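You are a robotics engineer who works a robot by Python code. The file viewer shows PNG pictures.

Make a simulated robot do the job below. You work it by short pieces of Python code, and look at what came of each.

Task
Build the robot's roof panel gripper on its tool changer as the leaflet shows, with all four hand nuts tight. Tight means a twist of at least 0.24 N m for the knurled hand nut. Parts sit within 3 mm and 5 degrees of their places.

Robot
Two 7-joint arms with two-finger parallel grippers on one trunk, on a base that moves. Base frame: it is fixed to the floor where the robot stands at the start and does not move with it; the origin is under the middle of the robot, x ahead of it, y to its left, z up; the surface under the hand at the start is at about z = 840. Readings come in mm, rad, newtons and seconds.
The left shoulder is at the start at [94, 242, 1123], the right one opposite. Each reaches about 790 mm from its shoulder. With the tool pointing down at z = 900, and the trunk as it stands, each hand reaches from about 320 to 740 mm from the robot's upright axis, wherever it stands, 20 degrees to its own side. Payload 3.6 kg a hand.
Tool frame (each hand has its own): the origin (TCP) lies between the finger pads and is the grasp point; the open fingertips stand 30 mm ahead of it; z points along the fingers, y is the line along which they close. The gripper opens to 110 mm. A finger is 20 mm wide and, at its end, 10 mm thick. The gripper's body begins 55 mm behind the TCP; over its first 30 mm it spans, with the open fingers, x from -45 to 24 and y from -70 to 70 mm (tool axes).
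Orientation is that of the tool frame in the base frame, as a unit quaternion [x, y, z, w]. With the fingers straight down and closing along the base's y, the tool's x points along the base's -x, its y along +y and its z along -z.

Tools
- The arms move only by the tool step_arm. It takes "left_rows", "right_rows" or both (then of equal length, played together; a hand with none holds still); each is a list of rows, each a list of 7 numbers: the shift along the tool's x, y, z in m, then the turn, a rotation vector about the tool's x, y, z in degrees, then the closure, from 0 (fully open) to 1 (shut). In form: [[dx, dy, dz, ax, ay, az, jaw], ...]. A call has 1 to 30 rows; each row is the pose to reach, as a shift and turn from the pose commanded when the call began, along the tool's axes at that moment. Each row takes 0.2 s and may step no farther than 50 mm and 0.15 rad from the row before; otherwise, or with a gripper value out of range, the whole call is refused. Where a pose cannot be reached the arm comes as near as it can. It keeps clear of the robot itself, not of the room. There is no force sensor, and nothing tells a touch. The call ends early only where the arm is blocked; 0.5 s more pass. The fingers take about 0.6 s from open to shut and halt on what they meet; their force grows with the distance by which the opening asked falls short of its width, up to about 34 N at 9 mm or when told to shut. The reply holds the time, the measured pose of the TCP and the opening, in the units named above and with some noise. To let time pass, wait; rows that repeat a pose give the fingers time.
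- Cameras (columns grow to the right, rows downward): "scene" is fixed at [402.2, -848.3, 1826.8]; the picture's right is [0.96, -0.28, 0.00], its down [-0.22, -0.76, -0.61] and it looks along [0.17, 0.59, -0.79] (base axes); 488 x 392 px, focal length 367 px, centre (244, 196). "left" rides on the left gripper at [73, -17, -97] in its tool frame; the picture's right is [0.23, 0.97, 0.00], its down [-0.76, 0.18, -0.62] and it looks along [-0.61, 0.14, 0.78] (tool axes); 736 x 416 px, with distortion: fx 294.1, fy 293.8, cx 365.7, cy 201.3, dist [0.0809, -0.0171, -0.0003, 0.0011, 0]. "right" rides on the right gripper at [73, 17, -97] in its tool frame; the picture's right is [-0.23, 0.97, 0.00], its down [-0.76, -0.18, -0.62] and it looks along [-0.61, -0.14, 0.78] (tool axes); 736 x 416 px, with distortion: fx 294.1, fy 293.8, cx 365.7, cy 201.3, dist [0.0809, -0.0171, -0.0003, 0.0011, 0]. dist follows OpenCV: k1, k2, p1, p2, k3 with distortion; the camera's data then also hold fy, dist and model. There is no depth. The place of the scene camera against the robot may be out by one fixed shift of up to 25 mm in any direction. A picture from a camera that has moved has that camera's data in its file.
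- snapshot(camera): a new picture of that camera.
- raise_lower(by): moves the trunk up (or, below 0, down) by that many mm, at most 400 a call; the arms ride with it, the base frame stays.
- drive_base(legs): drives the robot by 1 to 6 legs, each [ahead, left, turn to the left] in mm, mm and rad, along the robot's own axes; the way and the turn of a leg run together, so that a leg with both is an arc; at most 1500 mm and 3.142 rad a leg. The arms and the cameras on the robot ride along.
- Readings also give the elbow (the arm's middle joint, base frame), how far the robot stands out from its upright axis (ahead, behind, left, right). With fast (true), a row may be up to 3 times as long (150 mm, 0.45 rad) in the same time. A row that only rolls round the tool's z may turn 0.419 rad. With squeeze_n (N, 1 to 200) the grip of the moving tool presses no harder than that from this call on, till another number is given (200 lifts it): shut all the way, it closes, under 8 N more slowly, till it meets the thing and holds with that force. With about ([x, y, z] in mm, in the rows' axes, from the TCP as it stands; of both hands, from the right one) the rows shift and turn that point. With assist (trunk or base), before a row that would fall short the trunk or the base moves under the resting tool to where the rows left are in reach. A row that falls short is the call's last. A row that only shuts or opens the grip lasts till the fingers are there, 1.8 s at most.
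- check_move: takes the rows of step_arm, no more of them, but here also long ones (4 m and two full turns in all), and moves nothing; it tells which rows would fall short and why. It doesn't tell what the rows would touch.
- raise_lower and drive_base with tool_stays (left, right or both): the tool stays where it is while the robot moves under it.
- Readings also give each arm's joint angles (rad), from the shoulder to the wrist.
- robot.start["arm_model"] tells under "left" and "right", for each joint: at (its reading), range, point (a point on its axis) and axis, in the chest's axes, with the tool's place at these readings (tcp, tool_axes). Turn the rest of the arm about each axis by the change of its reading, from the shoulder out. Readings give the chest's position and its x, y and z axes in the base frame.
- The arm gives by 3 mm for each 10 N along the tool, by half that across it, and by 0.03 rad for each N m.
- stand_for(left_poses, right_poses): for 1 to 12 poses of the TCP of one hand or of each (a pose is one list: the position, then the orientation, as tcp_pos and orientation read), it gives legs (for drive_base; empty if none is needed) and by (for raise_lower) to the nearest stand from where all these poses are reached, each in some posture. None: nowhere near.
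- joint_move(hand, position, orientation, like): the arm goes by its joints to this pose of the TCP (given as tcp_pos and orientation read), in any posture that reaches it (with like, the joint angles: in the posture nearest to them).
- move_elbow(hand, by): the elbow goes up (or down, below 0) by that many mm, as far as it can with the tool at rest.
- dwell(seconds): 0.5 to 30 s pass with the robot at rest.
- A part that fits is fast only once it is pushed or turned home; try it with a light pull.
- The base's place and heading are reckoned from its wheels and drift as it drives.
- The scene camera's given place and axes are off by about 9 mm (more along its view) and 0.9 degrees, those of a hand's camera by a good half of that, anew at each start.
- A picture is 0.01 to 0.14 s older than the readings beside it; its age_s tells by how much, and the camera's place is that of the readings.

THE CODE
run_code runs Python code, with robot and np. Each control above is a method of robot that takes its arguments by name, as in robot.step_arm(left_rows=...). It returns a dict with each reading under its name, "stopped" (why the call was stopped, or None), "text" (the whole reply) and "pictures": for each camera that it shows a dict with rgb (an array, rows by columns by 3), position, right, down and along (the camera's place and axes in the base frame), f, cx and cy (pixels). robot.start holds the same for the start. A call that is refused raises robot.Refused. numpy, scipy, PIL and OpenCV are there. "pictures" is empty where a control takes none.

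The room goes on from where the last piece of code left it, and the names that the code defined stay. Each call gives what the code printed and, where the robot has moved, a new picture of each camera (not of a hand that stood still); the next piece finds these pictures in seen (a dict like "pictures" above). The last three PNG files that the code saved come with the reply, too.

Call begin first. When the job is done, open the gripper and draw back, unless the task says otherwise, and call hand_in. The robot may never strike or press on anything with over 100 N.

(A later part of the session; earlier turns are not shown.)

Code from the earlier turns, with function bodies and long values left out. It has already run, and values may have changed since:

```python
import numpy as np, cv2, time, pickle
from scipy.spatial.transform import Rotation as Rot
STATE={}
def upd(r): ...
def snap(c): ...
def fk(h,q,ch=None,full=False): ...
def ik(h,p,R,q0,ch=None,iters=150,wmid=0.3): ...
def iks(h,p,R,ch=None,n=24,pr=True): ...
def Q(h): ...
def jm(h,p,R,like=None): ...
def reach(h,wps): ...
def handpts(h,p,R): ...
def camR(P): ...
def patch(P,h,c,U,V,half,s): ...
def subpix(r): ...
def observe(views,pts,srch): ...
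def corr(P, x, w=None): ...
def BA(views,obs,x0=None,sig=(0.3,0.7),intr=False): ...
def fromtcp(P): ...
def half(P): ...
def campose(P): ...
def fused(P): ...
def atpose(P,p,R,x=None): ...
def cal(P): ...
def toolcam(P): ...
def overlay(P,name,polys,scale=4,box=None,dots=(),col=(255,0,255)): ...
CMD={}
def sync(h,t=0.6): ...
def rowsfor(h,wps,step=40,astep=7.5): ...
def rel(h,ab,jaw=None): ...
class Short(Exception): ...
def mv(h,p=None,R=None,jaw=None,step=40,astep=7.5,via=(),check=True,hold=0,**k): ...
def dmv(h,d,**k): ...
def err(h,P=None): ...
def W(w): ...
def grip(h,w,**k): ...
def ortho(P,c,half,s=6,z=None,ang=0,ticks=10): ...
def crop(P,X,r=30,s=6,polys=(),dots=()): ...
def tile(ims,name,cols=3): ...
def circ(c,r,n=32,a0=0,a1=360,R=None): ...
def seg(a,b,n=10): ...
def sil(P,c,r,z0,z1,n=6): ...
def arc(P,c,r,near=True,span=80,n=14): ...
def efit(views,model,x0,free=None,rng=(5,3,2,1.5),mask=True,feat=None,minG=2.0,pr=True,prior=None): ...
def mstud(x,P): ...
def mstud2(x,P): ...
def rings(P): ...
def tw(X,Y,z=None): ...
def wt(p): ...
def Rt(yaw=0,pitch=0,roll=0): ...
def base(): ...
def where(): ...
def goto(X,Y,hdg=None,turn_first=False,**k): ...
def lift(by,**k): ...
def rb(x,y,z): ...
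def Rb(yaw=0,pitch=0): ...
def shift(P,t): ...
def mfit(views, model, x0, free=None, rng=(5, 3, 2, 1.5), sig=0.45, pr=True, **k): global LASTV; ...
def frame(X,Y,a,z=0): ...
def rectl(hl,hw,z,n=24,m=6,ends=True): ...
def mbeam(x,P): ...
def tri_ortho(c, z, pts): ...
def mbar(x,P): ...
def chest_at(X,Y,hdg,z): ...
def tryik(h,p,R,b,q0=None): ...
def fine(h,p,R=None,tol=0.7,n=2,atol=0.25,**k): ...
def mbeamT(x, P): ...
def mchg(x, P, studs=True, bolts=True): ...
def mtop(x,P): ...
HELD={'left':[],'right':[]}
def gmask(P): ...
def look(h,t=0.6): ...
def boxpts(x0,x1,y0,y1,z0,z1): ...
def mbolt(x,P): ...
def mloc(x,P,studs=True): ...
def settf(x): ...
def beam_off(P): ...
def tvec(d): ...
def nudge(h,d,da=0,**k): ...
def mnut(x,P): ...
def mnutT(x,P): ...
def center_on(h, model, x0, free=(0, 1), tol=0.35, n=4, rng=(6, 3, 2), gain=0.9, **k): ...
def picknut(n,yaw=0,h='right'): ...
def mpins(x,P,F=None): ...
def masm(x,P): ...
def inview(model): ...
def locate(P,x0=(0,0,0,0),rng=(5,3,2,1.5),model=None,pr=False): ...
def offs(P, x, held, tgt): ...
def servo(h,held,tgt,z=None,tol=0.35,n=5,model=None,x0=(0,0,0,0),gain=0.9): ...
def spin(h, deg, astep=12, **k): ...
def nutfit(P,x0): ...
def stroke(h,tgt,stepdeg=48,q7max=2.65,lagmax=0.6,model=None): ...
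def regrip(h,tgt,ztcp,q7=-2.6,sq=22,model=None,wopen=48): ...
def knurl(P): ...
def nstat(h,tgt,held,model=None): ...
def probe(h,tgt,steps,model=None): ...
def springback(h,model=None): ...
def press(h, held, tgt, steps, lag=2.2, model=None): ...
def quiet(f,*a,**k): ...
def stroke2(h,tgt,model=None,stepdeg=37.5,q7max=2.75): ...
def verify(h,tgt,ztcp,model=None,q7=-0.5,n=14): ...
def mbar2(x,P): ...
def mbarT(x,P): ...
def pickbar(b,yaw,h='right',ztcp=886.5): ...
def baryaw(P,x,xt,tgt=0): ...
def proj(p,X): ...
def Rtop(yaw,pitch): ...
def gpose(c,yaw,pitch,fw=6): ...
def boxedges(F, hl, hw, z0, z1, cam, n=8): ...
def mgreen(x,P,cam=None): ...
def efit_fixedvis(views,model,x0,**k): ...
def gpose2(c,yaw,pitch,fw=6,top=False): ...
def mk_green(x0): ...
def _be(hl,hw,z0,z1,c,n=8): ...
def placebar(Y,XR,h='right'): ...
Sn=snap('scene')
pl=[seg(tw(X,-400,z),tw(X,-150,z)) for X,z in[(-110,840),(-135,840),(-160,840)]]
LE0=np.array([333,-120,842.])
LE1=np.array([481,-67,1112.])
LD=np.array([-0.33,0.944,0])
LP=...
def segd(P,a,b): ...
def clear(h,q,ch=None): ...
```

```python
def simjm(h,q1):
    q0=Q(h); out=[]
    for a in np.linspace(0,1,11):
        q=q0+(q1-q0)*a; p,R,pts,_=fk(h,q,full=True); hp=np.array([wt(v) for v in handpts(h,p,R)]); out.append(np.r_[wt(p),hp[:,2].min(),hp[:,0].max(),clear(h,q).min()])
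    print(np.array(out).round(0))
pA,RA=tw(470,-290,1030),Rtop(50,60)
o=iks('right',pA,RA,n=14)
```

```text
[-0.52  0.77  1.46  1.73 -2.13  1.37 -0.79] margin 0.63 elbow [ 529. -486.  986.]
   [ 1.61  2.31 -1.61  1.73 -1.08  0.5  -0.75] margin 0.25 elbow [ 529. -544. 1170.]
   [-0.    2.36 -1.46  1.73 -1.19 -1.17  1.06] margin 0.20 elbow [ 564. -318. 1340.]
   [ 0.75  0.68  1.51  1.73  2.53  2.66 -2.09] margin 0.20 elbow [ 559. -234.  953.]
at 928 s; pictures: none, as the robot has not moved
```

```python
pA,RA=tw(470,-310,1050),Rtop(45,58)
q1,e,el=ik('right',pA,RA,[1.5,2.1,-1.5,1.7,-1.08,0.5,-0.75]); print(q1,e,wt(el)); simjm('right',q1)
```

```text
[ 1.477  2.36  -1.525  1.756 -1.116  0.475 -0.596] 3.826722964221562e-06 [ 105.332 -560.134 1199.154]
[[ 313. -341. 1046. 1015.  399.  219.]
 [ 373. -360. 1049. 1001.  444.  229.]
 [ 428. -373. 1066. 1006.  498.  238.]
 [ 471. -376. 1092. 1026.  534.  243.]
 [ 499. -368. 1120. 1053.  551.  242.]
 [ 513. -352. 1143. 1070.  550.  236.]
 [ 513. -331. 1154. 1076.  554.  227.]
 [ 505. -310. 1148. 1074.  557.  217.]
 [ 491. -297. 1127. 1066.  552.  210.]
 [ 479. -296. 1092. 1052.  544.  207.]
 [ 470. -310. 1050. 1026.  538.  211.]]
at 928 s; pictures: none, as the robot has not moved
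```

```python
jm('right',pA,RA,like=q1); sync('right'); where()
Gs=[]
for X,Y,z,yw,pt in [(520,-200,980,52,55),(545,-110,940,52,58)]:
    mv('right',tw(X,Y,z),Rtop(yw,pt),step=20,jaw=W(80)); Gs.append(look('right')); print(Q('right'),wt(STATE['right_elbow']),clear('right',Q('right')))
g1=[607,7,120,873.3,21.8,13,840]
tile([crop(P,tw(607,7,860),(60,45),5,mk_green(g1)(g1,P)) for P in Gs],'a.png',2)
```

```text
base T [-308.5 -291.8] hdg 69.4 chest z 1145.0
  left T [-493.1  150.1 1008.8] ypr [79.5  0.1 -0.2] w 110.0 q [ 1.24  1.35 -0.78  2.36  2.57 -2.34  2.02] elbow T [-755.   61. 1116.]
  right T [ 469.9 -310.  1049.3] ypr [-135.4  -57.9   -0.4] w 110.0 q [ 1.44  2.36 -1.52  1.76 -1.07  0.45 -0.61] elbow T [ 105. -558. 1207.]
[ 1.422  1.97  -1.585  1.503 -1.054  0.394 -0.646] [ 195.893 -482.829 1171.6  ] [201. 142.  97. 144.]
[ 1.363  1.695 -1.585  1.321 -1.028  0.229 -0.552] [ 237.965 -414.604 1142.7  ] [109.  66.  23.  75.]
at 937 s; pictures: scene, right, a.png
```

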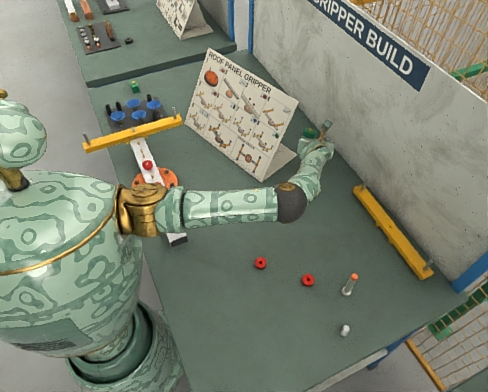

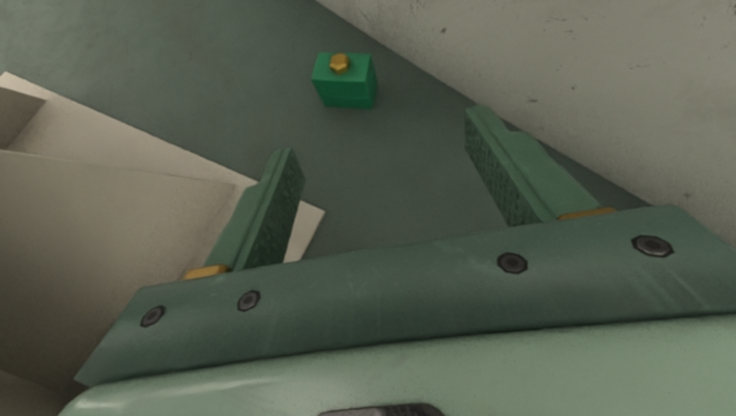

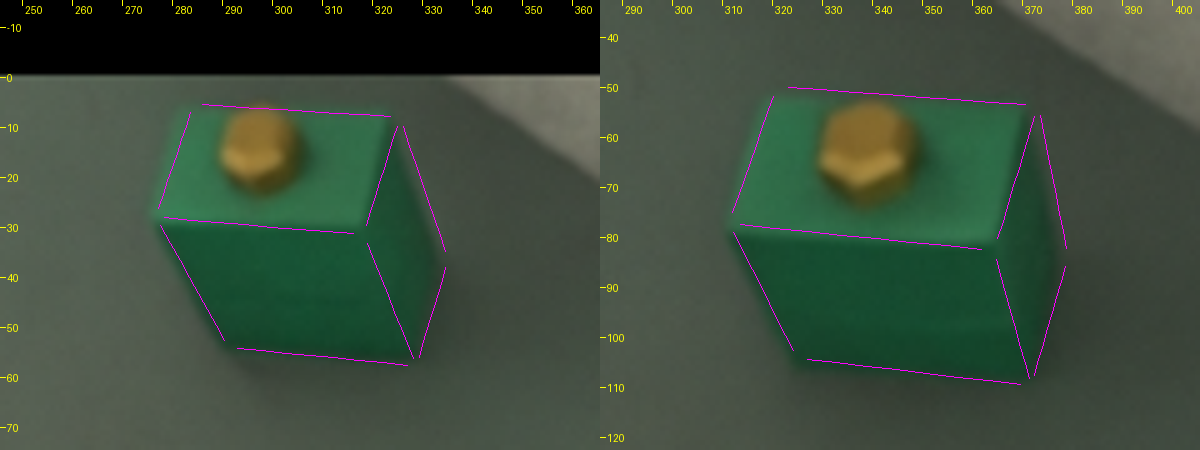

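```python
g1=mfit(Gs,mk_green(g1),g1,free=[0,1,2],rng=(4,3,2,1.5))
p,R=gpose2(g1,50,60,fw=5,top=True); print(wt(p))
def safemv(h,p,R,minc=12,**k):
    q=Q(h); p0,R0_=CMD[h]
    for a in(0.33,0.66,1):
        Ri=R0_@Rot.from_rotvec(a*Rot.from_matrix(R0_.T@R).as_rotvec()).as_matrix()
        q,e,el=ik(h,p0+(p-p0)*a,Ri,q,wmid=0.0); c=clear(h,q)
        if c.min()<minc: raise Short('clearance %s'%c)
    mv(h,p,R,**k); print('   q',Q(h).round(2),'elbow',wt(STATE[h+'_elbow']).round(0),'clear',clear(h,Q(h)))
safemv('right',p-45*R[:,2]+tvec([10,-22,5]),R,step=15,jaw=W(65))
P=sync('right'); safemv('right',p-42*R[:,2],R,step=10)
P=sync('right'); g1=efit([P],mk_green(g1),g1,free=[0,1,2],rng=(4,3,2)); p,R=gpose2(g1,50,60,fw=5,top=True); print(wt(p-42*R[:,2]),wt(P['tool'][0]))
```

```text
fit [605.94   7.84 123.63 873.3   21.8   13.   840.  ] n 140 / 144 mad 0.29 px
  shifts [ 0.1 -0.2 -0.5 -0.1  0.2  0.1]
[592.451  -8.235 868.16 ]
   q [ 1.26  1.43 -1.56  0.98 -0.48  0.19 -1.04] elbow [ 254. -339. 1108.] clear [66. 59. 55. 65.]
   q [ 1.37  1.4  -1.69  1.03 -0.56  0.09 -0.88] elbow [ 258. -331. 1106.] clear [38. 33. 48. 44.]
fit [605.1    6.7  123.66 873.3   21.8   13.   840.  ] n 72 / 72 mad 0.43 px
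[568.236 -37.237 889.16 ] [565.826 -36.45  889.739]
at 941 s; pictures: scene, right
```

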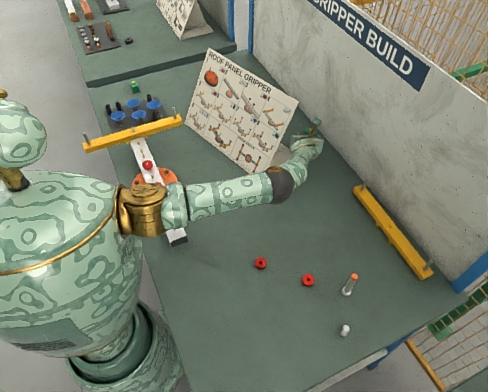

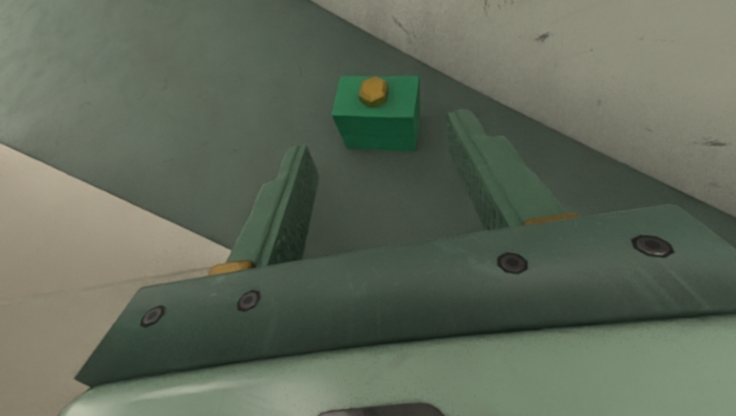

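```python
p,R=gpose2(g1,50,60,fw=8,top=True); p=p+[0,0,1]
safemv('right',p-20*R[:,2],R,step=8); P=sync('right'); print(wt(P['tool'][0]),wt(p-20*R[:,2]))
safemv('right',p,R,step=7); P=look('right'); print(wt(P['tool'][0]),wt(p)); g1b=efit([P],mk_green(g1),g1,free=[0,1,2],rng=(4,3,2))
print(grip('right',0,squeeze_n=20)); GP=look('right'); zg=GP['tool'][0][2]; print(zg)
nudge('right',[-6,-8,15],step=6); P=look('right'); print(P['w'])
tile([GP['rgb'][40:290,220:540],P['rgb'][40:290,220:540]],'a.png',2)
```

```text
q [ 1.26  1.26 -1.53  0.8  -0.52  0.22 -1.03] elbow [ 254. -298. 1086.] clear [34. 35. 33. 60.]
[584.554 -19.087 879.198] [582.411 -20.344 879.16 ]
   q [ 1.2   1.15 -1.41  0.59 -0.49  0.32 -1.18] elbow [ 248. -269. 1064.] clear [27. 40. 24. 73.]
[593.404  -7.066 866.495] [593.544  -7.076 869.16 ]
fit [606.06   7.92 123.57 873.3   21.8   13.   840.  ] n 54 / 56 mad 0.36 px
48.9
867.5806573501218
48.9
at 948 s; pictures: scene, right, a.png
```

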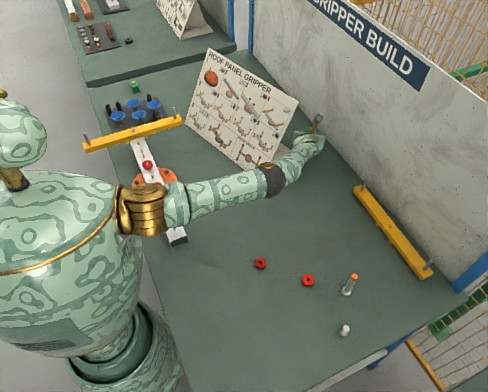

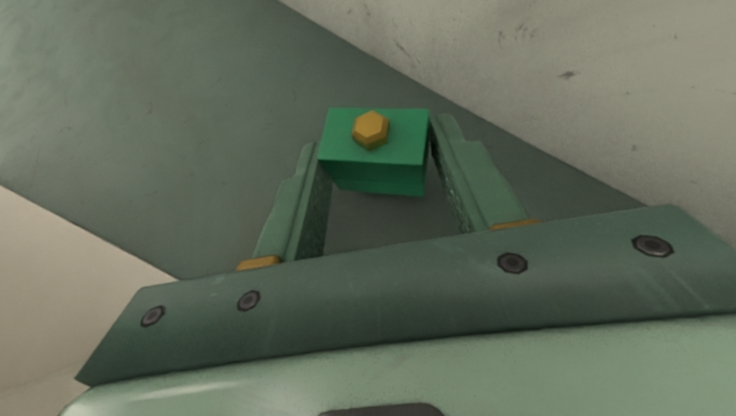

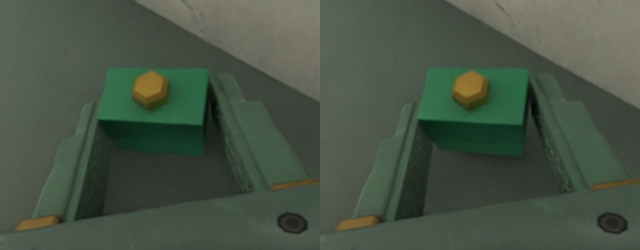

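```python
R=CMD['right'][1]
safemv('right',tw(572,-60,886),R,step=10)
safemv('right',tw(545,-170,886),R,step=15); P=look('right'); print(P['w'])
safemv('right',tw(420,-215,884),R,step=15); P=look('right'); print(P['w'],P['tool'][0][2])
nudge('right',[0,0,zg-P['tool'][0][2]+4],step=5); P=look('right'); nudge('right',[0,0,zg-P['tool'][0][2]-0.3],step=3); P=look('right'); print(P['tool'][0][2],zg); where()
```

```text
q [ 1.09  1.43 -1.39  1.01 -0.42  0.16 -1.1 ] elbow [ 257. -344. 1101.] clear [64. 57. 55. 64.]
   q [ 0.67  1.72 -1.32  1.27  1.05  0.34 -2.48] elbow [ 239. -401. 1161.] clear [160. 124.  79. 135.]
48.9
   q [ 1.81  2.19 -2.1   1.89  0.53 -0.11 -2.2 ] elbow [ 142. -538. 1112.] clear [206. 138.  95. 144.]
48.8 883.6741215630682
868.5896412209088 867.5806573501218
base T [-308.5 -291.8] hdg 69.4 chest z 1136.3
  left T [-493.1  150.2 1008.8] ypr [79.5  0.1 -0.2] w 110.0 q [ 1.3   1.36 -0.8   2.37  2.61 -2.35  2.04] elbow T [-756.   61. 1112.]
  right T [ 418.  -216.6  869.1] ypr [-130.1  -60.1   -0.2] w 48.8 q [ 1.89  2.19 -2.18  1.86  0.5  -0.11 -2.21] elbow T [ 143. -537. 1096.]
at 959 s; pictures: scene, right
```

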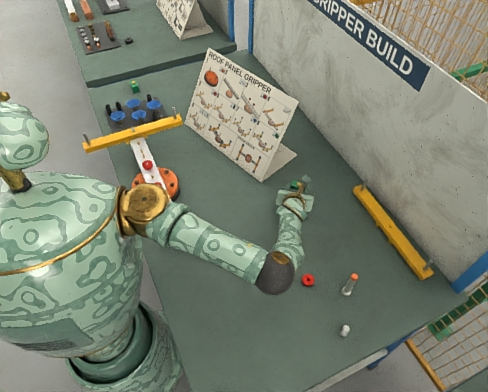

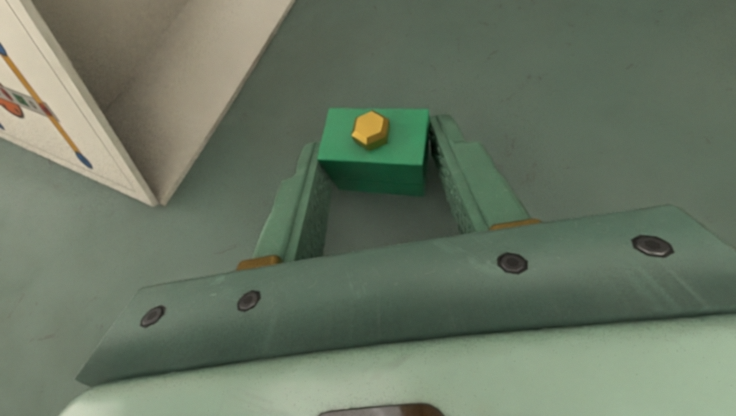

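```python
nudge('right',[0,0,-1.2]); grip('right',68,squeeze_n=200); nudge('right',[-12,-14,50],step=15); sync('right')
safemv('right',tw(420,-290,1040),Rtop(50,55),step=25); where()
for yw in (230,):
    print(reach('right',[(tw(420,-330,1040),Rt(200,-20)),(tw(420,-380,1030),Rt(90,0))]))
print(reach('right',[(tw(420,-330,1040),Rt(230,0)),(tw(420,-380,1030),Rt(90,0))]))
```

```text
q [ 0.86  2.48 -1.48  1.94  0.59  0.36 -1.99] elbow [  99. -498. 1317.] clear [317. 243. 208. 243.]
base T [-308.5 -291.8] hdg 69.4 chest z 1135.9
  left T [-493.1  150.2 1008.8] ypr [79.5  0.1 -0.2] w 110.0 q [ 1.3   1.36 -0.8   2.37  2.61 -2.35  2.05] elbow T [-757.   63. 1111.]
  right T [ 420.  -287.5 1039.8] ypr [-129.9  -55.2    0.1] w 67.6 q [ 0.86  2.48 -1.48  1.94  0.59  0.36 -1.99] elbow T [  99. -498. 1317.]
(True, 'every row is in reach')
(True, 'every row is in reach')
at 964 s; pictures: scene, right
```

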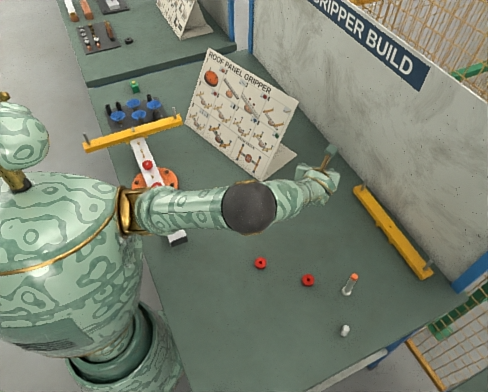

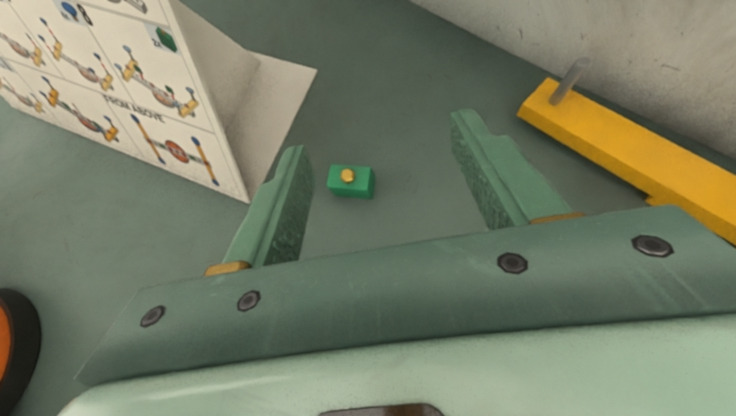

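```python
mv('right',tw(420,-330,1030),Rt(90,0),via=[(tw(420,-320,1040),Rt(200,-20))],jaw=0); where()
goto(-312,-425)
B=[]
for X,Y,z,R in [(470,-470,1010,Rt(88,0,-10)),(470,-450,1010,Rt(10,15)),(530,-470,980,Rt(88,0,-22))]:
    mv('right',tw(X,Y,z),R); B.append(look('right'))
where()
b2=mfit(B,mbar,[604.5,-460,88,871.8,175,18.1,4.2],free=[0,1,2,3],rng=(8,5,3,2,1.5)); Bv=LASTV
def mwall(x,P): return [seg(tw(x[0]+0*x[1],-640,840),tw(x[1],-200,840),40)]
tile([overlay(P,None,mbar(b2,P)+mwall([654,655],P),1.4,(0,0,736,280)) for P in Bv],'a.png',1)
```

```text
base T [-308.5 -291.8] hdg 69.4 chest z 1136.1
  left T [-493.2  150.2 1008.8] ypr [79.5  0.1 -0.2] w 110.0 q [ 1.3   1.36 -0.8   2.37  2.61 -2.35  2.04] elbow T [-757.   63. 1111.]
  right T [ 417.7 -330.6 1028.2] ypr [89.9 -0.   0. ] w 110.2 q [-0.09  2.52 -1.25  1.5  -0.2   1.14  1.1 ] elbow T [ 168. -294. 1360.]
base T [-313.4 -421. ] hdg 69.8 chest z 1137.0
  left T [-496.2   22.2 1008.9] ypr [80.   0.2 -0.2] w 110.0 q [ 1.3   1.36 -0.8   2.37  2.61 -2.35  2.04] elbow T [-759.  -69. 1115.]
  right T [ 418.3 -455.  1030. ] ypr [90.4 -0.2  0. ] w 110.2 q [-0.09  2.52 -1.25  1.5  -0.2   1.14  1.1 ] elbow T [ 168. -420. 1356.]
base T [-313.4 -421. ] hdg 69.8 chest z 1136.6
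  left T [-496.2   22.3 1008.9] ypr [80.   0.2 -0.2] w 110.0 q [ 1.3   1.36 -0.8   2.37  2.61 -2.35  2.04] elbow T [-761.  -67. 1112.]
  right T [ 530.4 -472.1  979. ] ypr [ 87.9   0.3 -22.1] w 110.2 q [-0.17  2.29 -1.18  1.29 -0.    0.65  1.23] elbow T [ 212. -437. 1302.]
fit [ 607.38 -463.86   87.73  870.23  175.     18.1     4.2 ] n 157 / 228 mad 0.16 px
  shifts [ 0.1 -0.7 -0.8 -0.2  0.1  0.   0.1  0.1  0.1]
at 979 s; pictures: scene, right, left, a.png
```

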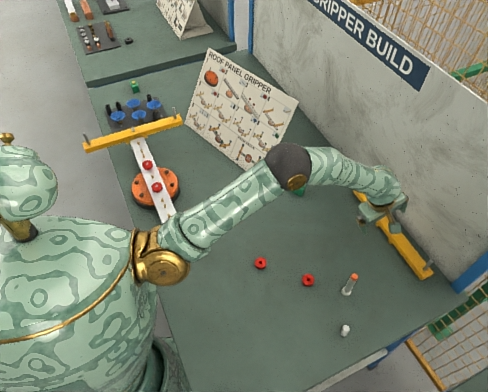

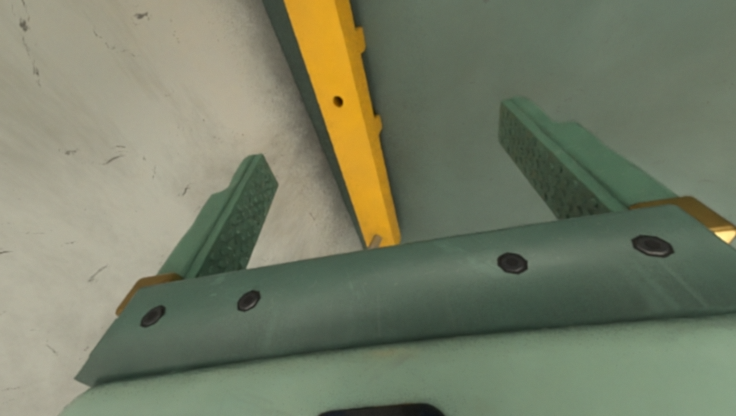

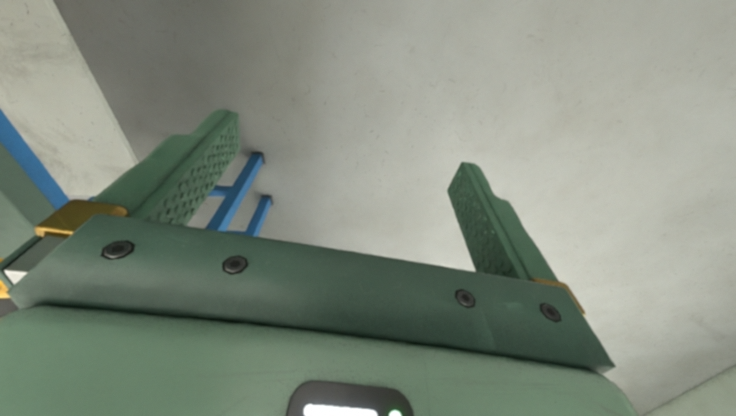

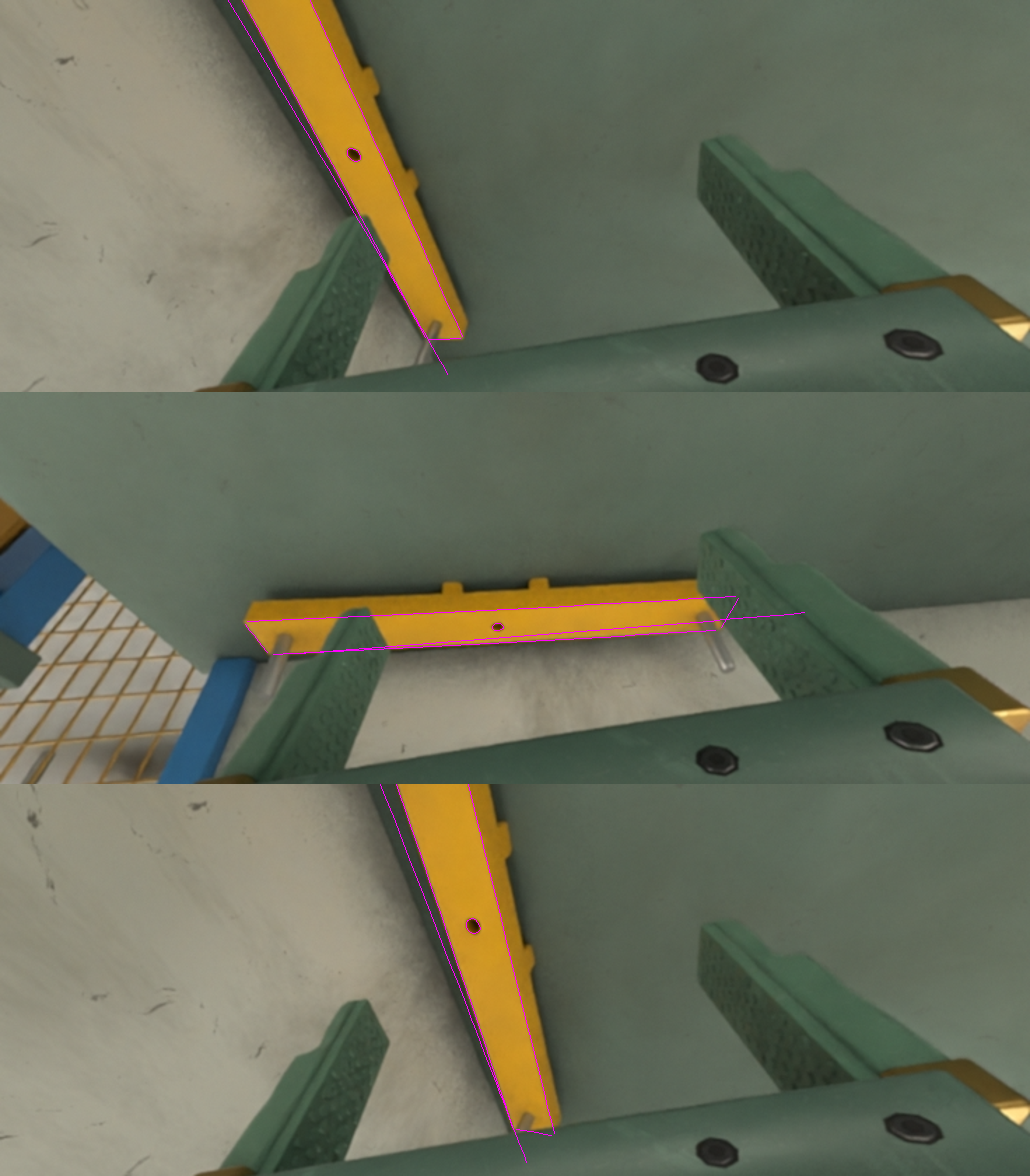

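```python
b2=efit([B[2]],mbar,[606.3,-463.5,87.7,871.8,175,18.1,4.2],free=[0,1,2],rng=(4,2,1.5))
def leanpose(b,phi=22,dep=6.5):
    R=Rt(b[2],0,-phi); return tw(b[0],b[1],861.8)+(dep-30)*R[:,2],R
p,R=leanpose(b2); print(wt(p),reach('right',[(p-50*R[:,2],R),(p,R)]))
P=fine('right',p-35*R[:,2],R,jaw=W(51),step=20,n=2,tol=1.0); b2=efit([P],mbar,b2,free=[0,1,2],rng=(4,2,1.5)); p,R=leanpose(b2)
print(R.T@(P['tool'][0]-p)); CMD['right']=P['tool']
mv('right',p-12*R[:,2],R,step=8); P=look('right'); b2=efit([P],mbar,b2,free=[0,1,2],rng=(4,2,1.5)); p,R=leanpose(b2); print(R.T@(P['tool'][0]-p)); CMD['right']=P['tool']
mv('right',p,R,step=5); P=look('right'); b2=efit([P],mbar,b2,free=[0,1,2],rng=(4,2,1.5)); p,R=leanpose(b2); print(R.T@(P['tool'][0]-p)); where()
```

```text
fit [ 606.15 -464.59   87.71  871.8   175.     18.1     4.2 ] n 47 / 76 mad 0.20 px
[ 597.353 -464.238  883.589] (True, 'every row is in reach')
fit [ 606.67 -464.     87.68  871.8   175.     18.1     4.2 ] n 37 / 76 mad 0.21 px
[ -0.254  -0.674 -36.35 ]
fit [ 607.01 -463.98   87.71  871.8   175.     18.1     4.2 ] n 33 / 76 mad 0.46 px
[  1.439  -0.001 -10.97 ]
fit [ 606.25 -463.46   87.8   871.8   175.     18.1     4.2 ] n 31 / 76 mad 0.36 px
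[-0.509 -0.878 -0.135]
base T [-313.4 -421. ] hdg 69.8 chest z 1136.6
  left T [-496.2   22.3 1008.9] ypr [80.   0.2 -0.2] w 110.0 q [ 1.3   1.36 -0.8   2.37  2.61 -2.35  2.04] elbow T [-757.  -68. 1114.]
  right T [ 598.3 -463.9  883.8] ypr [ 87.4   0.1 -22.1] w 50.6 q [-0.76  1.93 -0.64  0.68 -0.12  0.82  1.29] elbow T [ 261. -439. 1168.]
at 986 s; pictures: scene, right
```

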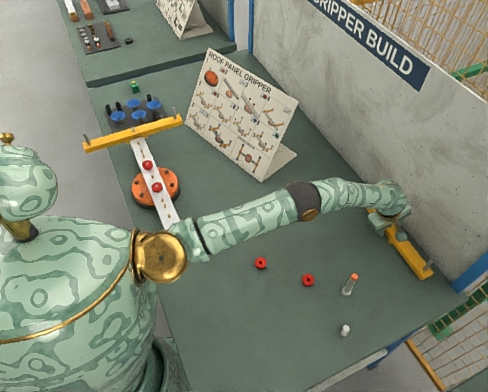

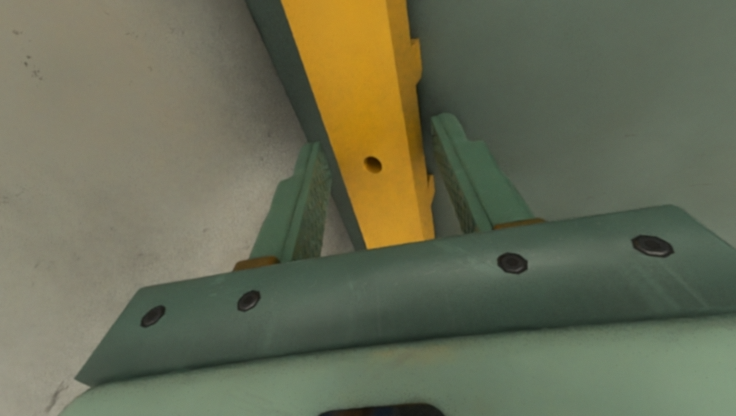

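```python
print(grip('right',0,squeeze_n=20)); P=look('right'); print(P['w']); efit([P],mbar,b2,free=[0,1,2],rng=(4,2,1.5))
nudge('right',[-20,0,1],step=4); P=look('right'); print(P['w'],err('right',P)); x=efit([P],mbar,b2+[-20,0,0,0,0,0,0],free=[0,1,2,3],rng=(6,4,2,1.5))
overlay(P,'a.png',mbar(x,P),2.5,(220,0,540,270));
```

```text
40.5
40.5
fit [ 607.29 -463.59   87.69  871.8   175.     18.1     4.2 ] n 29 / 76 mad 0.38 px
40.5 (array([0.734, 0.607, 0.228]), array([-0.031, -0.06 , -0.266]))
fit [ 588.65 -463.31   87.72  871.07  175.     18.1     4.2 ] n 29 / 76 mad 0.43 px
at 990 s; pictures: scene, right, a.png
```

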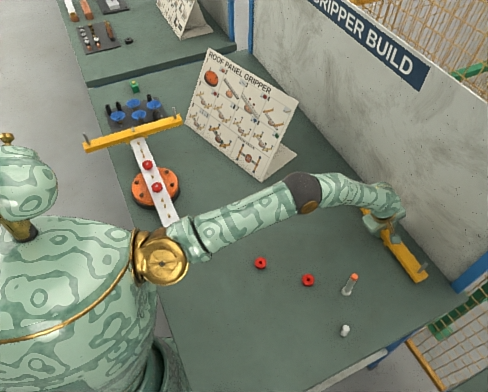

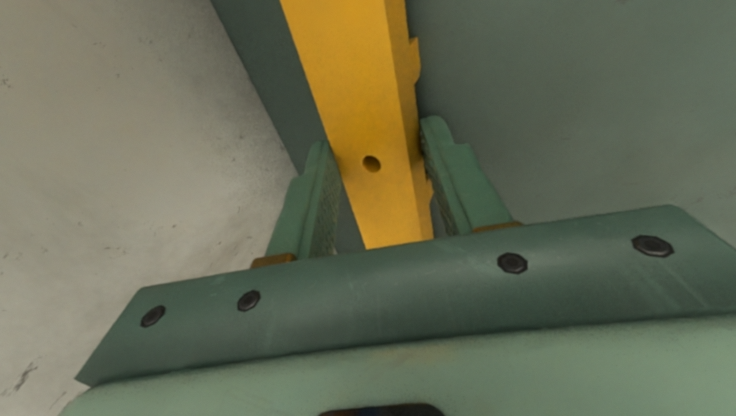

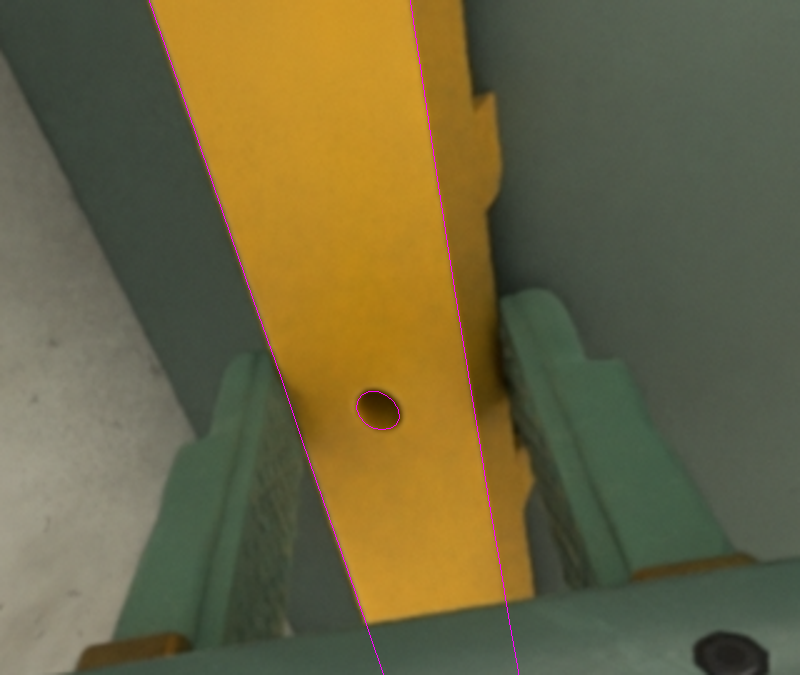

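```python
nudge('right',[-50,0,0.5],step=6); P=look('right'); print(P['w'],wt(P['tool'][0]))
nudge('right',[-55,0,0],step=6); P=look('right'); print(P['w'],wt(P['tool'][0]))
nudge('right',[0,0,883.8-P['tool'][0][2]],step=2); P=look('right'); print(wt(P['tool'][0]))
grip('right',51,squeeze_n=200); R=CMD['right'][1]; dmv('right',-55*R[:,2],step=10); sync('right')
mv('right',tw(482,-463,960),Rt(87.7)); P=look('right'); b2=efit([P],mbar,[483,-463.3,87.7,871.8,175,18.1,4.2],free=[0,1,2],rng=(8,5,3,2))
XR=pickbar(b2,b2[2]); where()
```

```text
40.5 [ 529.821 -462.82   884.017]
40.5 [ 474.745 -460.831  883.657]
[ 474.78  -462.391  884.365]
fit [ 483.4  -462.66   87.66  871.8   175.     18.1     4.2 ] n 41 / 76 mad 0.15 px
fit [ 483.61 -463.28   87.61  871.8   175.     18.1     4.2 ] n 37 / 76 mad 0.17 px
  off [-1.033  1.697] 886.0115378142518
  off [ 0.05  -0.856] 883.9831883906985
  off [0.744 0.919] 884.8029283414501
w 35.8
fit [-0.02  0.07 13.31 -0.19  0.    0.  ] n 56 / 80 mad 0.13 px
fit [-0.06  0.06 13.38 -0.2  -0.24  0.  ] n 56 / 80 mad 0.15 px
base T [-313.4 -421. ] hdg 69.8 chest z 1137.0
  left T [-495.8   22.2 1009.1] ypr [80.   0.2 -0.2] w 110.0 q [ 1.3   1.36 -0.8   2.37  2.61 -2.35  2.04] elbow T [-758.  -68. 1111.]
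  right T [ 485.  -463.6  915.3] ypr [87.4  0.   0.2] w 35.8 q [-0.35  2.14 -1.06  1.12 -0.18  1.1   1.17] elbow T [ 238. -431. 1251.]
at 1012 s; pictures: scene, right, a.png
```

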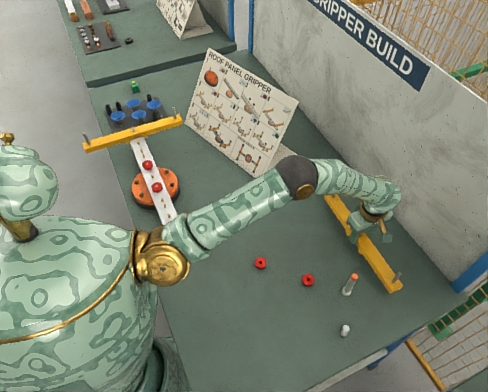

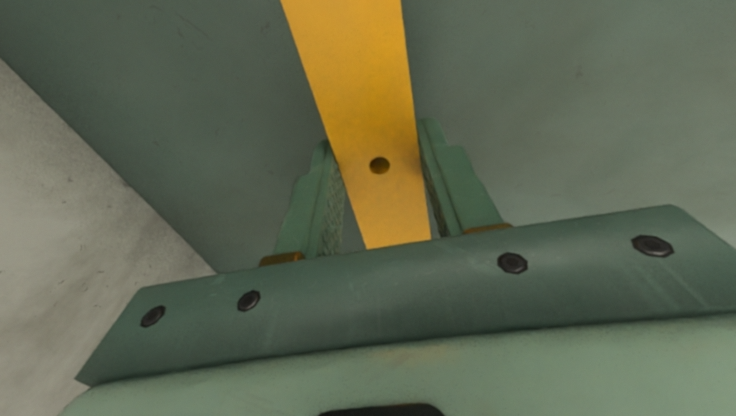

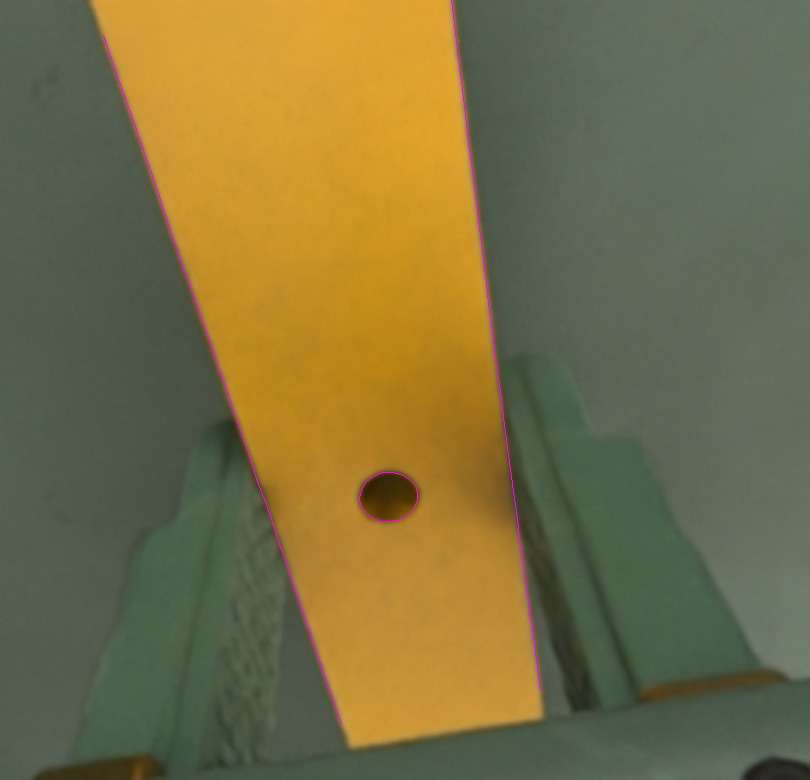

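```python
HELD['right']=[boxpts(-100,75,-18.5,18.5,XR[2],XR[2]+20)]
lift(135); goto(-530,-421)
mv('right',rb(360,-300,1060),Rb(5,0),step=25); where()
goto(-530,-421,0); goto(-450,-20)
mv('right',tw(0,-220,1030),Rt(0),step=25); P=look('right'); x=locate(P,rng=(16,10,5,3,2),pr=True); x=efit([P],masm,x,rng=(4,2,1.5)); overlay(P,'a.png',masm(x,P),2,(0,0,736,300)); where()
```

```text
base T [-530.  -419.9] hdg 69.9 chest z 1268.8
  left T [-715.3   23.6 1143.9] ypr [79.8 -0.   0. ] w 110.0 q [ 1.55  1.3  -1.21  2.22  2.51 -2.25  1.91] elbow T [-978.  -86. 1268.]
  right T [ 262.9 -463.8 1049.1] ypr [87.4  0.2  0.1] w 35.8 q [-0.48  2.11 -0.88  1.04 -0.37  1.15  1.32] elbow T [   9. -471. 1378.]
Traceback (most recent call last):
  File "code102", line 4, in <module>
    mv('right',rb(360,-300,1060),Rb(5,0),step=25); where()
    ~~^^^^^^^^^^^^^^^^^^^^^^^^^^^^^^^^^^^^^^^^^^^
Short: right hand would fall short: row 7, 8 (row 7: joint 2, 7 at its end (1 is at the shoulder); short by 61.0 mm and 0.035 rad; another posture of the arm reaches the last pose; with assist the robot looks for a place from which the rows are in reach)
at 1019 s; pictures: scene, right, left
```

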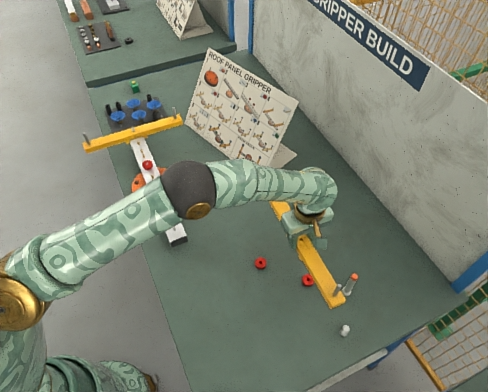

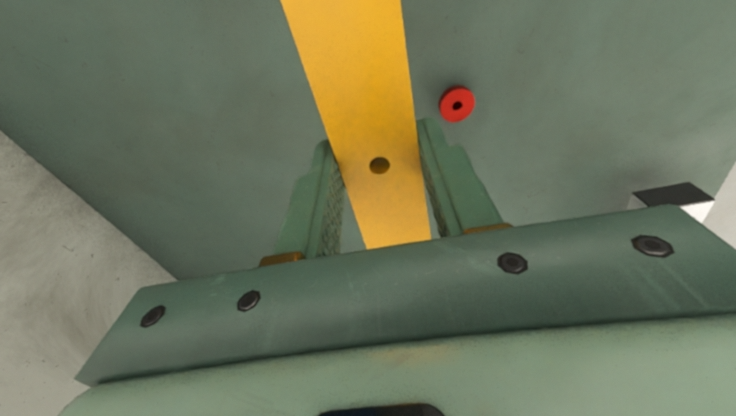

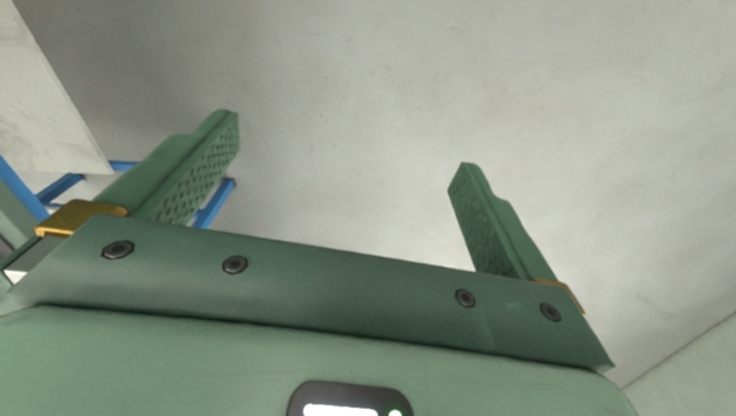

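```python
def simjm(h,q1,extra=None):
    q0=Q(h); out=[]
    for a in np.linspace(0,1,11):
        q=q0+(q1-q0)*a; p,R,pts,_=fk(h,q,full=True); hp=handpts(h,p,R)
        if extra is not None: hp=np.vstack([hp,p+np.array(extra)@R.T])
        hp=np.array([wt(v) for v in hp]); out.append(np.r_[wt(p),hp[:,2].min(),hp[:,0].min(),hp[:,0].max(),hp[:,1].max(),np.degrees(np.arccos(-R[2,2]))])
    print(np.array(out).round(0))
ex=[[s*175,0,z] for s in(1,-1) for z in(-40,35)]
pA,RA=tw(130,-470,1130),Rt(88)
q1,e,el=ik('right',pA,RA,[0.8,1.9,-1.0,1.7,2.3,-1.5,0.]); print(q1,e,wt(el)); simjm('right',q1,ex)
print(reach('right',[(tw(200,-460,1060),Rt(175)),(tw(200,-460,1060),Rt(260))]))
```

```text
[ 1.24   2.156 -1.246  1.801  2.348 -1.805 -0.078] 8.84075749108062e-05 [ -72.52  -676.237 1335.727]
[[ 263. -465. 1050. 1014.  182.  346. -290.    0.]
 [ 299. -421. 1074.  998.  173.  370. -243.   20.]
 [ 333. -396. 1112. 1019.  167.  405. -222.   38.]
 [ 359. -397. 1153. 1055.  167.  428. -227.   51.]
 [ 372. -419. 1182. 1084.  171.  436. -253.   59.]
 [ 369. -450. 1191. 1095.  162.  429. -290.   60.]
 [ 346. -478. 1182. 1092.  143.  427. -325.   54.]
 [ 307. -493. 1161. 1086.  117.  404. -339.   43.]
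 [ 253. -493. 1140. 1083.   89.  346. -334.   29.]
 [ 192. -483. 1129. 1084.   64.  268. -314.   14.]
 [ 130. -470. 1130. 1095.   49.  212. -295.    0.]]
(True, 'every row is in reach')
at 1019 s; pictures: scene
```

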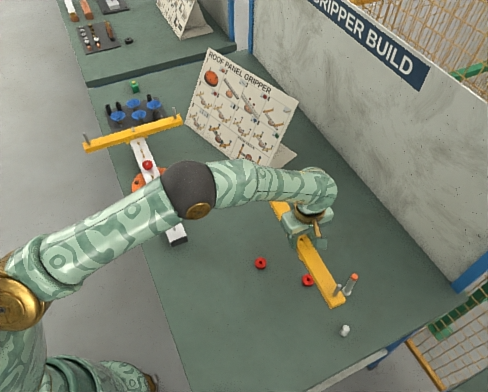

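```python
mv('right',tw(250,-465,1090),Rt(87.5),step=20)
jm('right',pA,RA,like=q1); P=sync('right'); XR=efit([toolcam(P)],mbarT,XR,free=[0,1,2,3,4],rng=(5,3,2)); where()
mv('right',rb(360,-300,1080),Rb(5,0),step=25)
goto(-530,-421,0); goto(-450,-20)
mv('right',tw(0,-220,1030),Rt(0),step=25); P=look('right'); x=locate(P,rng=(16,10,5,3,2),pr=True); x=efit([P],masm,x,rng=(4,2,1.5)); overlay(P,'a.png',masm(x,P),2,(0,0,736,300)); where()
```

```text
Traceback (most recent call last):
  File "code104", line 3, in <module>
    jm('right',pA,RA,like=q1); P=sync('right'); XR=efit([toolcam(P)],mbarT,XR,free=[0,1,2,3,4],rng=(5,3,2)); where()
    ~~^^^^^^^^^^^^^^^^^^^^^^^
  File "code13", line 4, in jm
    r=upd(robot.joint_move(hand=h,position=[float(x) for x in p],orientation=quat(R),**k)); return r
          ~~~~~~~~~~~~~~~~^^^^^^^^^^^^^^^^^^^^^^^^^^^^^^^^^^^^^^^^^^^^^^^^^^^^^^^^^^^^^^^
Refused: it found no way there; nothing moved
at 1020 s; pictures: scene, right
```

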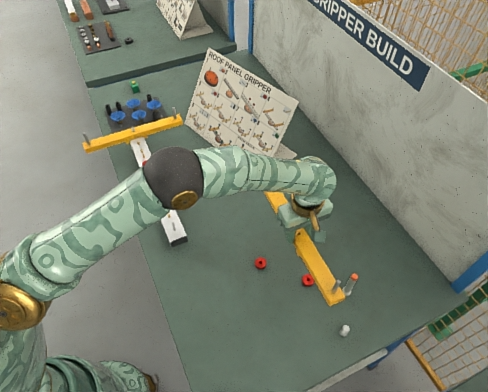

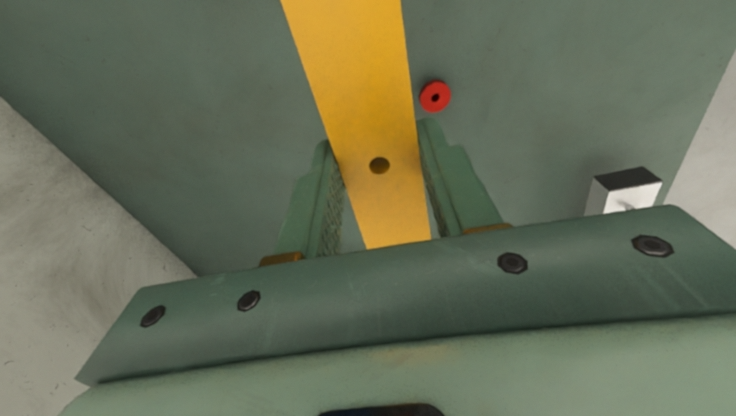

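```python
mv('right',tw(170,-470,1080),Rt(260),via=[(tw(200,-470,1080),Rt(175))],step=25); where()
r=upd(robot.move_elbow(hand='right',by=-150)); sync('right'); where()
print(reach('right',[(rb(360,-300,1080),Rb(185,0))]))
```

```text
base T [-530.1 -419.9] hdg 69.9 chest z 1269.0
  left T [-715.1   22.3 1142.6] ypr [79.8 -0.   0. ] w 110.0 q [ 1.55  1.3  -1.21  2.22  2.51 -2.25  1.91] elbow T [-976.  -82. 1266.]
  right T [ 168.3 -471.4 1080.1] ypr [-100.2    0.2    0. ] w 35.8 q [ 0.34  2.22 -1.12  1.63 -1.09  1.06 -1.14] elbow T [ -48. -579. 1433.]
base T [-530.1 -419.9] hdg 69.9 chest z 1265.3
  left T [-715.    22.3 1142.6] ypr [79.8 -0.   0. ] w 110.0 q [ 1.56  1.3  -1.21  2.22  2.53 -2.26  1.92] elbow T [-974.  -84. 1264.]
  right T [ 168.6 -471.6 1080.1] ypr [-99.7   0.2   0.2] w 35.8 q [ 1.48  2.03 -1.47  1.63 -2.07  1.82 -1.15] elbow T [ -50. -661. 1286.]
(True, 'every row is in reach')
at 1028 s; pictures: scene, right
```

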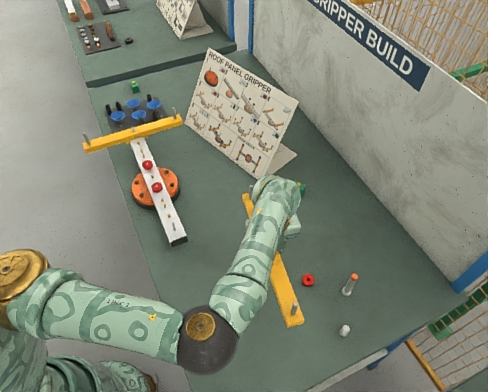

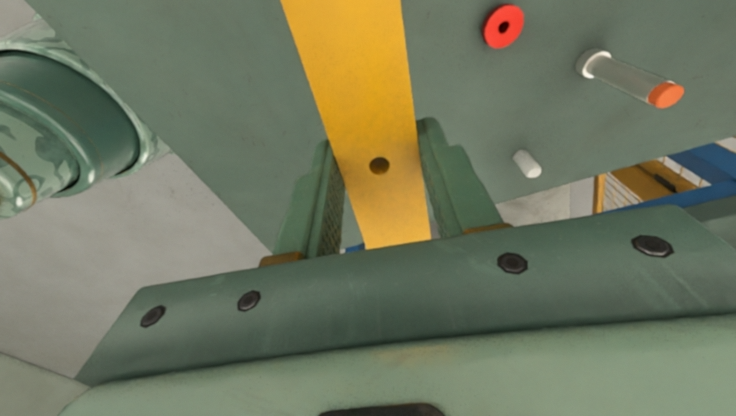

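```python
mv('right',rb(370,-300,1070),Rb(182,0),step=25)
goto(-530,-421,0); goto(-450,-20)
mv('right',tw(0,-220,1030),Rt(180),step=25); P=look('right'); x=locate(P,rng=(16,10,5,3,2),pr=True); x=efit([P],masm,x,rng=(4,2,1.5)); overlay(P,'a.png',masm(x,P),2,(0,0,736,300)); where()
XR=efit([dict(toolcam(P),occ=[])],mbarT,XR,free=[0,1,2,3,4],rng=(5,3,2))
```

```text
base T [-532.9 -419.1] hdg -1.8 chest z 1268.7
  left T [-167.3 -104.4 1143. ] ypr [ 8.2 -0.   0. ] w 110.0 q [ 1.55  1.3  -1.21  2.22  2.51 -2.25  1.91] elbow T [-355.  110. 1264.]
  right T [-170.4 -733.  1070.4] ypr [-179.9    0.1    0.1] w 35.8 q [ 1.6   1.22 -1.53  2.2  -2.21  1.92  0.33] elbow T [-365. -951. 1262.]
base T [-445.5  -17.2] hdg -2.0 chest z 1270.1
  left T [ -82.   294.3 1142.6] ypr [ 8.  -0.  -0.1] w 110.0 q [ 1.55  1.3  -1.21  2.22  2.51 -2.25  1.91] elbow T [-264.  509. 1266.]
  right T [ -86.1 -334.1 1071.5] ypr [-180.2    0.2   -0.1] w 35.8 q [ 1.6   1.22 -1.53  2.2  -2.21  1.92  0.33] elbow T [-279. -550. 1259.]
fit [ 3.03 -5.26 -0.41  0.16] n 282 / 448 mad 0.32 px
fit [ 3.06 -5.29 -0.41  0.18] n 282 / 448 mad 0.31 px
base T [-445.5  -17.2] hdg -2.0 chest z 1270.1
  left T [ -82.   294.3 1142.6] ypr [ 8.   0.1 -0.1] w 110.0 q [ 1.55  1.3  -1.21  2.22  2.51 -2.25  1.91] elbow T [-264.  509. 1266.]
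  right T [  -2.7 -220.3 1029. ] ypr [-180.2    0.1    0.1] w 35.8 q [ 1.52  0.74 -1.55  1.86 -2.28  1.86  0.5 ] elbow T [-161. -458. 1234.]
fit [-0.4  -0.09 14.1  -0.12  0.    0.  ] n 55 / 80 mad 0.35 px
at 1043 s; pictures: scene, right, left, a.png
```

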